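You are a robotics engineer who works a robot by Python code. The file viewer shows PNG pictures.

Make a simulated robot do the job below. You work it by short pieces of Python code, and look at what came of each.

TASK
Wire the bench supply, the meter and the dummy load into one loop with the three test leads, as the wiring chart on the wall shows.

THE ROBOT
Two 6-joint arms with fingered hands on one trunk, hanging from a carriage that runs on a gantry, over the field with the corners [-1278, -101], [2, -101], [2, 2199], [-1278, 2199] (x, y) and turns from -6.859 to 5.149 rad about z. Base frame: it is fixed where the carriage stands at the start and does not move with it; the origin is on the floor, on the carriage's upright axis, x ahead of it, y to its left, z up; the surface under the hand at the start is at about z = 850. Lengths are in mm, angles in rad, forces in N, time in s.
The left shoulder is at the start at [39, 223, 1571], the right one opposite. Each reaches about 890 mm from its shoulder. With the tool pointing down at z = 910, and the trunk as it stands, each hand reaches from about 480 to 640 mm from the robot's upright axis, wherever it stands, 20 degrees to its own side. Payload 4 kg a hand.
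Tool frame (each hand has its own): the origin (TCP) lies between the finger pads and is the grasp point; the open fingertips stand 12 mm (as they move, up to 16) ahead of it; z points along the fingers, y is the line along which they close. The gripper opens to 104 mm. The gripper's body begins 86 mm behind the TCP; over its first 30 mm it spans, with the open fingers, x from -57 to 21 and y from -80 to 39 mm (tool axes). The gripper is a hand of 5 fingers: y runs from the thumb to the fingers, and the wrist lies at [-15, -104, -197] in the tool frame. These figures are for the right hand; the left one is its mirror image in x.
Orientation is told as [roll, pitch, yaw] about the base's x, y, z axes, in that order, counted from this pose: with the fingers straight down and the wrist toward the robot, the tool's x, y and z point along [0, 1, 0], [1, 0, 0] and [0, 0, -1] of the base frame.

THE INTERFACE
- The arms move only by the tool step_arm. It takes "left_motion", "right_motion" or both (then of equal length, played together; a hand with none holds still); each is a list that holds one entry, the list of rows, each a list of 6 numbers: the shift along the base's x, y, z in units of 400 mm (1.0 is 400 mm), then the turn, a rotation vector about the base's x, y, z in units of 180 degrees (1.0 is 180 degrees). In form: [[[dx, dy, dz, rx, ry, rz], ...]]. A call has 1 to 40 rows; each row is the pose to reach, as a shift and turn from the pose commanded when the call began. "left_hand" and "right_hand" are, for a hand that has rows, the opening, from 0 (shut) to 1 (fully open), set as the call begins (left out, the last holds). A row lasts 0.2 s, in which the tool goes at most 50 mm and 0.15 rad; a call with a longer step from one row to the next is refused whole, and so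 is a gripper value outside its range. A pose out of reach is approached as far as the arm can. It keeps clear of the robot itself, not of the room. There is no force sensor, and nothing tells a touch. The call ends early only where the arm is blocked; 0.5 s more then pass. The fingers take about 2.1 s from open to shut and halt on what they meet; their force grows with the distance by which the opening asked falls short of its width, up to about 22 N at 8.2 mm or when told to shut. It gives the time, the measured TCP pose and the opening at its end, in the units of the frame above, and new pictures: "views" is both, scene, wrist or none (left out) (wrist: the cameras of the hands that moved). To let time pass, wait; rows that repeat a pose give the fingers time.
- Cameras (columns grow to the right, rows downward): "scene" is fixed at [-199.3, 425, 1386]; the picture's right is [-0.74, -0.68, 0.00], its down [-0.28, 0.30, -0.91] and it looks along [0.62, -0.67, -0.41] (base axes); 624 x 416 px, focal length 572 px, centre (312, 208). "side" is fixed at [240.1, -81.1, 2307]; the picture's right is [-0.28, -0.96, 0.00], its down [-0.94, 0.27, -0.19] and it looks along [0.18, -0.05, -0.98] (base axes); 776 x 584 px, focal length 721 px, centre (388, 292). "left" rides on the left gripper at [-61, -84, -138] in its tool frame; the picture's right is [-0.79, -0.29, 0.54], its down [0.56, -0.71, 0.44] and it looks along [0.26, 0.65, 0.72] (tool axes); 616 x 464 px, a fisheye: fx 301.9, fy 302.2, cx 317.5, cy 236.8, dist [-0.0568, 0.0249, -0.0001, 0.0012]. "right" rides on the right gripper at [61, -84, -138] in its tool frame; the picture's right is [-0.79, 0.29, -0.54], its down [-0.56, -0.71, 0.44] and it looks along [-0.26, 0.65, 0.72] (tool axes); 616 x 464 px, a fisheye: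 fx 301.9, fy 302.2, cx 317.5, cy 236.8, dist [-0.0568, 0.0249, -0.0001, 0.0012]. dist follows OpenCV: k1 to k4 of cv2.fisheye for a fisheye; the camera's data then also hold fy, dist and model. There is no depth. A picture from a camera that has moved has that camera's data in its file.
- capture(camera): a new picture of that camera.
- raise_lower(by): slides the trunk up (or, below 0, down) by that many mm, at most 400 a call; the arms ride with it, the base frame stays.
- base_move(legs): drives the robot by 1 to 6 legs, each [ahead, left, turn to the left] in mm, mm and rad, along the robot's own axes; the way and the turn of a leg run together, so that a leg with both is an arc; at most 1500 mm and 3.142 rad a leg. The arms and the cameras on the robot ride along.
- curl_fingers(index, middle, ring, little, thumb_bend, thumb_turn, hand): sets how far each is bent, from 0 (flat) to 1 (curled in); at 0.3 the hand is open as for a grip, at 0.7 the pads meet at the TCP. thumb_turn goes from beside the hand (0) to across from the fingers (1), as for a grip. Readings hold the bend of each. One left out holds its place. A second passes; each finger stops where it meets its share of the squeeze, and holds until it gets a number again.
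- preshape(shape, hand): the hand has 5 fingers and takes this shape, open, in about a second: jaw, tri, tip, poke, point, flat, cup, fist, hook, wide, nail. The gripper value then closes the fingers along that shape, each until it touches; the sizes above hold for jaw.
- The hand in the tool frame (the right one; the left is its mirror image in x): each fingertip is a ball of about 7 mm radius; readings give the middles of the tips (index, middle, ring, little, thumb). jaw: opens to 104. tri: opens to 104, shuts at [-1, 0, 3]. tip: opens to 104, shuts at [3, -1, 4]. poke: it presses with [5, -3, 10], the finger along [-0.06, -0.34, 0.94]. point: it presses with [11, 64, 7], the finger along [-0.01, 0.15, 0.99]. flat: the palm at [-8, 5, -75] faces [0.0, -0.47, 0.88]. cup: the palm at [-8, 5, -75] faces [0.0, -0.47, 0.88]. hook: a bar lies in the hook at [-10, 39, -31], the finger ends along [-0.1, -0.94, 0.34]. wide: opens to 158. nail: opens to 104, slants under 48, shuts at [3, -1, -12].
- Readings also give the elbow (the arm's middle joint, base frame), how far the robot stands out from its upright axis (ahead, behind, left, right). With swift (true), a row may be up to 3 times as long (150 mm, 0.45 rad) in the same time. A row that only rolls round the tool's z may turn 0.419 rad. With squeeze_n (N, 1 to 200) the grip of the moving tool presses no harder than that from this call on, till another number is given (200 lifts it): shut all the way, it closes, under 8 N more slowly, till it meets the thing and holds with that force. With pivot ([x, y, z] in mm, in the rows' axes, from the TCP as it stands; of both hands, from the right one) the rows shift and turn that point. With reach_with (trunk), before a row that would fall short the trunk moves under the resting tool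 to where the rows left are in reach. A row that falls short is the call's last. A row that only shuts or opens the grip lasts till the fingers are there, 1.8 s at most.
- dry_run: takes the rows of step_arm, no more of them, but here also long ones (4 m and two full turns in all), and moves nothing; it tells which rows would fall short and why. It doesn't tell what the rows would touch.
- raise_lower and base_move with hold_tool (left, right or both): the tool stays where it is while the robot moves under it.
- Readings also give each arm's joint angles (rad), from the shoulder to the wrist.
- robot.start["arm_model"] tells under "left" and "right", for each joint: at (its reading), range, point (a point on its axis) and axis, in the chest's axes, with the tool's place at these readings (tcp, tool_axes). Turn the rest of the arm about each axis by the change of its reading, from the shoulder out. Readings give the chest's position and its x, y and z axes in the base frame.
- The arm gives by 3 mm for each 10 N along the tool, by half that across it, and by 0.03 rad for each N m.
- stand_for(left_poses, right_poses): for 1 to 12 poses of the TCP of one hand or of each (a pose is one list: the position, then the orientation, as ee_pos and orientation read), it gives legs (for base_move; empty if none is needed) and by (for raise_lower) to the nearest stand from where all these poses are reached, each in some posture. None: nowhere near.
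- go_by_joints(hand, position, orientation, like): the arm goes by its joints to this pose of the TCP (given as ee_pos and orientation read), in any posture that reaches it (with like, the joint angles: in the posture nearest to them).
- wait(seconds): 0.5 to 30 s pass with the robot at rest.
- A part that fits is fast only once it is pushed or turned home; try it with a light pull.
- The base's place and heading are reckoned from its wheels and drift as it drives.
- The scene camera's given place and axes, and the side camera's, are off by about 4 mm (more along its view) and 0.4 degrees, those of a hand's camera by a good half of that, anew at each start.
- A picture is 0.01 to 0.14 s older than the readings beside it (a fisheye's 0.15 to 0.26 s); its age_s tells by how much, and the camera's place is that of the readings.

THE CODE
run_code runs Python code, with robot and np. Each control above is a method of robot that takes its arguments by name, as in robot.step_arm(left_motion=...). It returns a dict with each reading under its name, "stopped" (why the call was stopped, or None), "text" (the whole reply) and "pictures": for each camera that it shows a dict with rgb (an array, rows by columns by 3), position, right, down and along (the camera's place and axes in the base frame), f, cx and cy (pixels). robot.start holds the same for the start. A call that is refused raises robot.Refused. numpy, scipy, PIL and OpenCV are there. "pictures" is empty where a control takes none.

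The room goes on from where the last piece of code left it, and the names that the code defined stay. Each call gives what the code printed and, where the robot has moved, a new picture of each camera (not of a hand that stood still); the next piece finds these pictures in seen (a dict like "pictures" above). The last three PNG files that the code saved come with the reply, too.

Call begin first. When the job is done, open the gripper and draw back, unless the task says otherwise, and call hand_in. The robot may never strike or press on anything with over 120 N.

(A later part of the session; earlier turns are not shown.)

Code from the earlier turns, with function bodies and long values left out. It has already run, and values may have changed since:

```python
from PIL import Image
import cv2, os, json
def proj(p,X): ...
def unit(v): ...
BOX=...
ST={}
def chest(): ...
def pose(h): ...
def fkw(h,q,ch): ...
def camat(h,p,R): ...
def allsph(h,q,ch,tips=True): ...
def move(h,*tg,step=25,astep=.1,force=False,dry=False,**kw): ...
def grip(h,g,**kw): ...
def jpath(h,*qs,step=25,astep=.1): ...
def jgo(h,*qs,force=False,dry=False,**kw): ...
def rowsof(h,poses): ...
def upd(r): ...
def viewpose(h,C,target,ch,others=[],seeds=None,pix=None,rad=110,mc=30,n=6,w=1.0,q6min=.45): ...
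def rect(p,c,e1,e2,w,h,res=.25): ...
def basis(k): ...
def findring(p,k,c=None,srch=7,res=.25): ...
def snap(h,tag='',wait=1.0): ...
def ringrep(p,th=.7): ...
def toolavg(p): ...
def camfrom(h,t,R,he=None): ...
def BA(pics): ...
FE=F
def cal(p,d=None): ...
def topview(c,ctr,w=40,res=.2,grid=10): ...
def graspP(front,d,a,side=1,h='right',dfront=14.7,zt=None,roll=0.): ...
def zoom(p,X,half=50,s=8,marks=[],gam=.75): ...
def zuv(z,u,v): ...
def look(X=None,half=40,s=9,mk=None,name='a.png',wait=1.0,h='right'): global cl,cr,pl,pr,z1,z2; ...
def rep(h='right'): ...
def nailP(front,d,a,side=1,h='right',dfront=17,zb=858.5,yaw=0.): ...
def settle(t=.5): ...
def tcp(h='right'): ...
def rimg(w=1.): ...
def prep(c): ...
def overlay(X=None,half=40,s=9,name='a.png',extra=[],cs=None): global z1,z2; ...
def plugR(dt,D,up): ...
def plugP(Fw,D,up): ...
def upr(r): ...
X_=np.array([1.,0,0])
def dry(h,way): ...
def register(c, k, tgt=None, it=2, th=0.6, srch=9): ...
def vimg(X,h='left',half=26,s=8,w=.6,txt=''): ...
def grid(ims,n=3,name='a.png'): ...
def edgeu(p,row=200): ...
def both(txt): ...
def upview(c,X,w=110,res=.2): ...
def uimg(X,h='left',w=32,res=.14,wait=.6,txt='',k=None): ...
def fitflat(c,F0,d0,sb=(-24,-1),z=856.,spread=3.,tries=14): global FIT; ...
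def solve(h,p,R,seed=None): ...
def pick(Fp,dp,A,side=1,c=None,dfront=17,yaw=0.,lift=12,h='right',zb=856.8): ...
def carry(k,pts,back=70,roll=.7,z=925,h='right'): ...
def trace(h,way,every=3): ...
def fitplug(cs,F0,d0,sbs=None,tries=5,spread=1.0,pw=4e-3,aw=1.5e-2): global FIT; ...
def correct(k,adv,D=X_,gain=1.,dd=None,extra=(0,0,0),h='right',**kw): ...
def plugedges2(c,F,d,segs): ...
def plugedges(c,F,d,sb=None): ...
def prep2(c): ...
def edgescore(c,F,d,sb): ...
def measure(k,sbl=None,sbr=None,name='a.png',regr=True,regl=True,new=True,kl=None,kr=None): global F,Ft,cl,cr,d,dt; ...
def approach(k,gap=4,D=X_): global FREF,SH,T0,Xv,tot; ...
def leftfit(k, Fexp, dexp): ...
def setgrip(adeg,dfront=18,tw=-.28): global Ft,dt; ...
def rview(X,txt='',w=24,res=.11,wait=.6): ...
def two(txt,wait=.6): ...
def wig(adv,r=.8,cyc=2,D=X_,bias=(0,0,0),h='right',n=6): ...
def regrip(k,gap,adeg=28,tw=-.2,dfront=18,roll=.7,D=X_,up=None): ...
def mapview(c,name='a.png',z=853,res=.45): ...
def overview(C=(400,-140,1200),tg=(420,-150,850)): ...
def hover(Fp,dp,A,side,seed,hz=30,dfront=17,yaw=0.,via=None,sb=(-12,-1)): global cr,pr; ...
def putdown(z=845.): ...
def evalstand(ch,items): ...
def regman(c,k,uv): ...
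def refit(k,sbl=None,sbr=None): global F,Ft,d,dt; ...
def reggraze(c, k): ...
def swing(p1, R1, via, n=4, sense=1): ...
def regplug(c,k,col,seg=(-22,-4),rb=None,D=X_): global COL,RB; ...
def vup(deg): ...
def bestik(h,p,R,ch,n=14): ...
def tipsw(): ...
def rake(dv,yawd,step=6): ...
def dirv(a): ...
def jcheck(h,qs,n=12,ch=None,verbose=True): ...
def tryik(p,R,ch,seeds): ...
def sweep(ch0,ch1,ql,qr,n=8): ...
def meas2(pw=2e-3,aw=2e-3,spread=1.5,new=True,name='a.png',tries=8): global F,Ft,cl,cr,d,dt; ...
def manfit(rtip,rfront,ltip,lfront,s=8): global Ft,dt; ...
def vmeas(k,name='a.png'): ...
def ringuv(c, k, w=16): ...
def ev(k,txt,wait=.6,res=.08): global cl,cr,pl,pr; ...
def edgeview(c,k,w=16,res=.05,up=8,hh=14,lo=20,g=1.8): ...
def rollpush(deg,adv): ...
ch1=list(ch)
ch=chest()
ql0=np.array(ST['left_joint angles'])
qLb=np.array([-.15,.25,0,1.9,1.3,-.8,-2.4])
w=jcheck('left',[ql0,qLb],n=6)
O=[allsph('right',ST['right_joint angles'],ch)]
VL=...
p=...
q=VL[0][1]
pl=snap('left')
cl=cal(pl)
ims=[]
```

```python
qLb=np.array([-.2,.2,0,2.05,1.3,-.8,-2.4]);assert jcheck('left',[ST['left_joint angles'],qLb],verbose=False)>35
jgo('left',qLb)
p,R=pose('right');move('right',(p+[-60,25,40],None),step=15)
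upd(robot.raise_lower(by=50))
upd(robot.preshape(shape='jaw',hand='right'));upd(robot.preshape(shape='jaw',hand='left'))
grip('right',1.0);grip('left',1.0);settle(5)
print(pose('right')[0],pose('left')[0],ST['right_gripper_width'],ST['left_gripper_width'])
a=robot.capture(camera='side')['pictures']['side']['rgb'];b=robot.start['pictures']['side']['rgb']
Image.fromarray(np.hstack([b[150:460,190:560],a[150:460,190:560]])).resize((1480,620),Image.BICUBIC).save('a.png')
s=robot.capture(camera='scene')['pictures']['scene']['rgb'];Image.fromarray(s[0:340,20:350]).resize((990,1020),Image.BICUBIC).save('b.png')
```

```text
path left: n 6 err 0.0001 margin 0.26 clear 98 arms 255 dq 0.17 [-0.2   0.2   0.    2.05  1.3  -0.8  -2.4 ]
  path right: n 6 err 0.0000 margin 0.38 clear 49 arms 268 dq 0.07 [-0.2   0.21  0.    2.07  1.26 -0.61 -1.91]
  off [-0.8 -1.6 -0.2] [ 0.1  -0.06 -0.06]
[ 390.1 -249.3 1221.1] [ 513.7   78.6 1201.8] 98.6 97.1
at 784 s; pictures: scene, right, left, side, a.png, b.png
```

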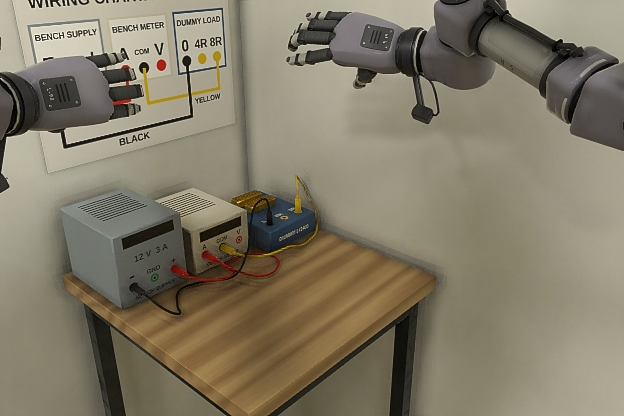

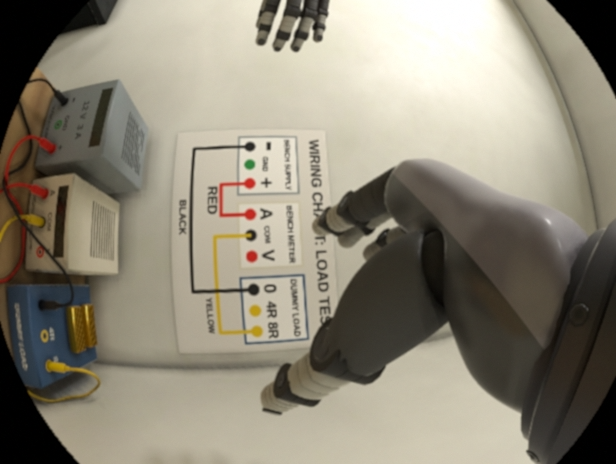

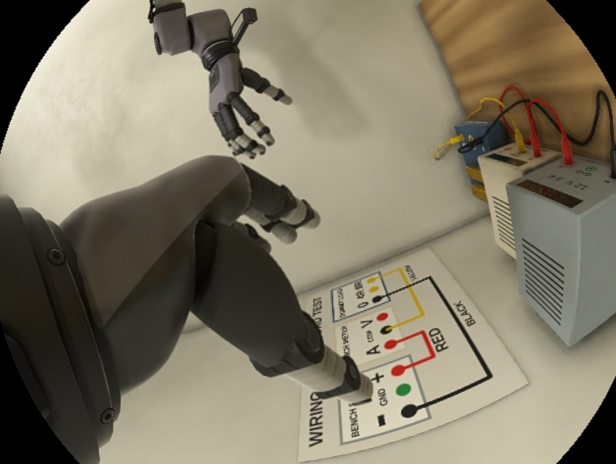

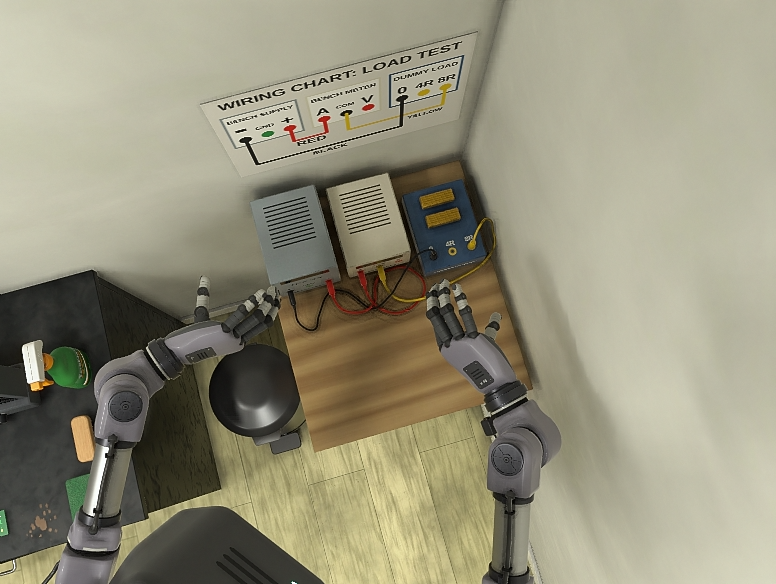

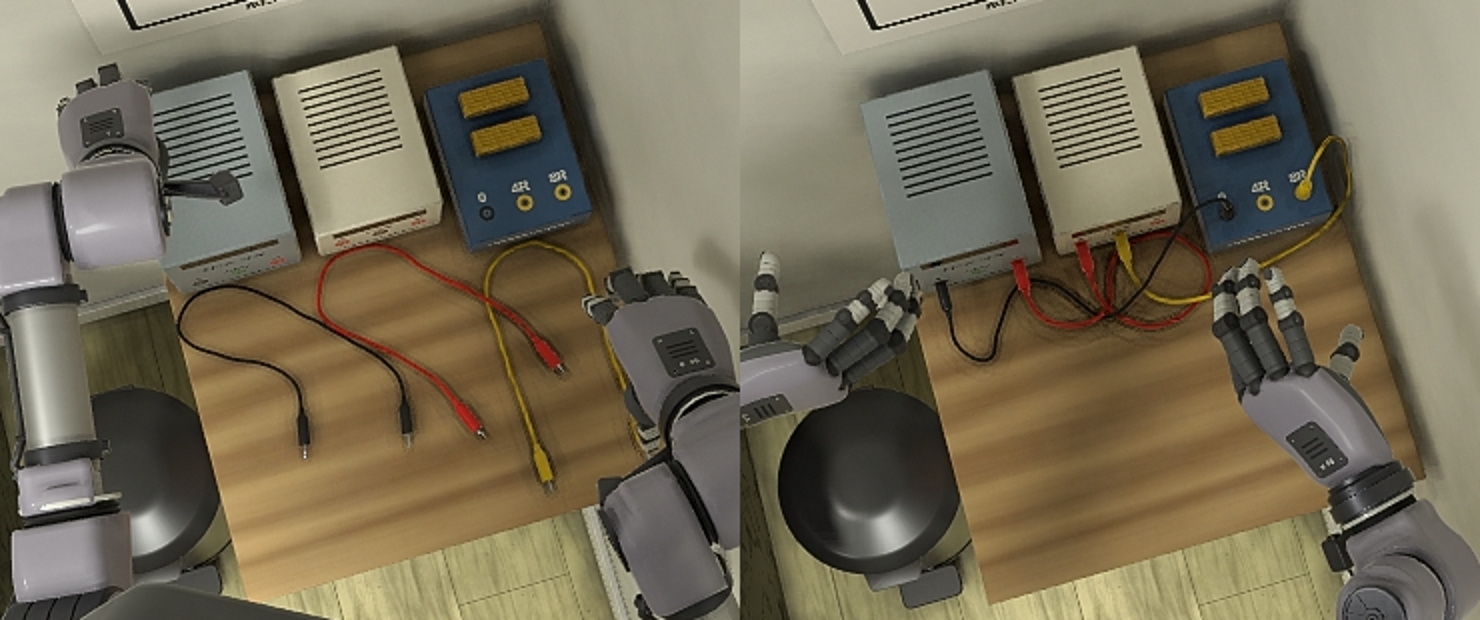

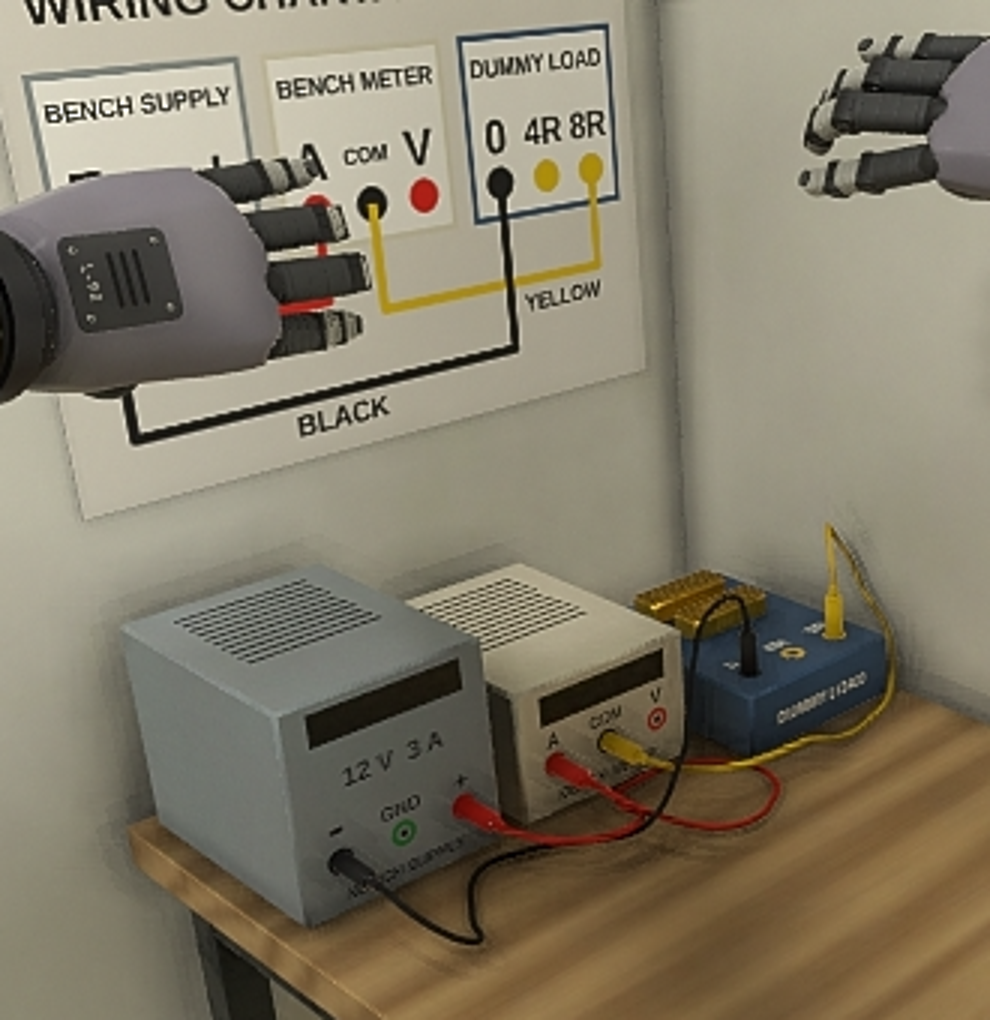

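Request:
hand_in()

```text
Handed in.
```

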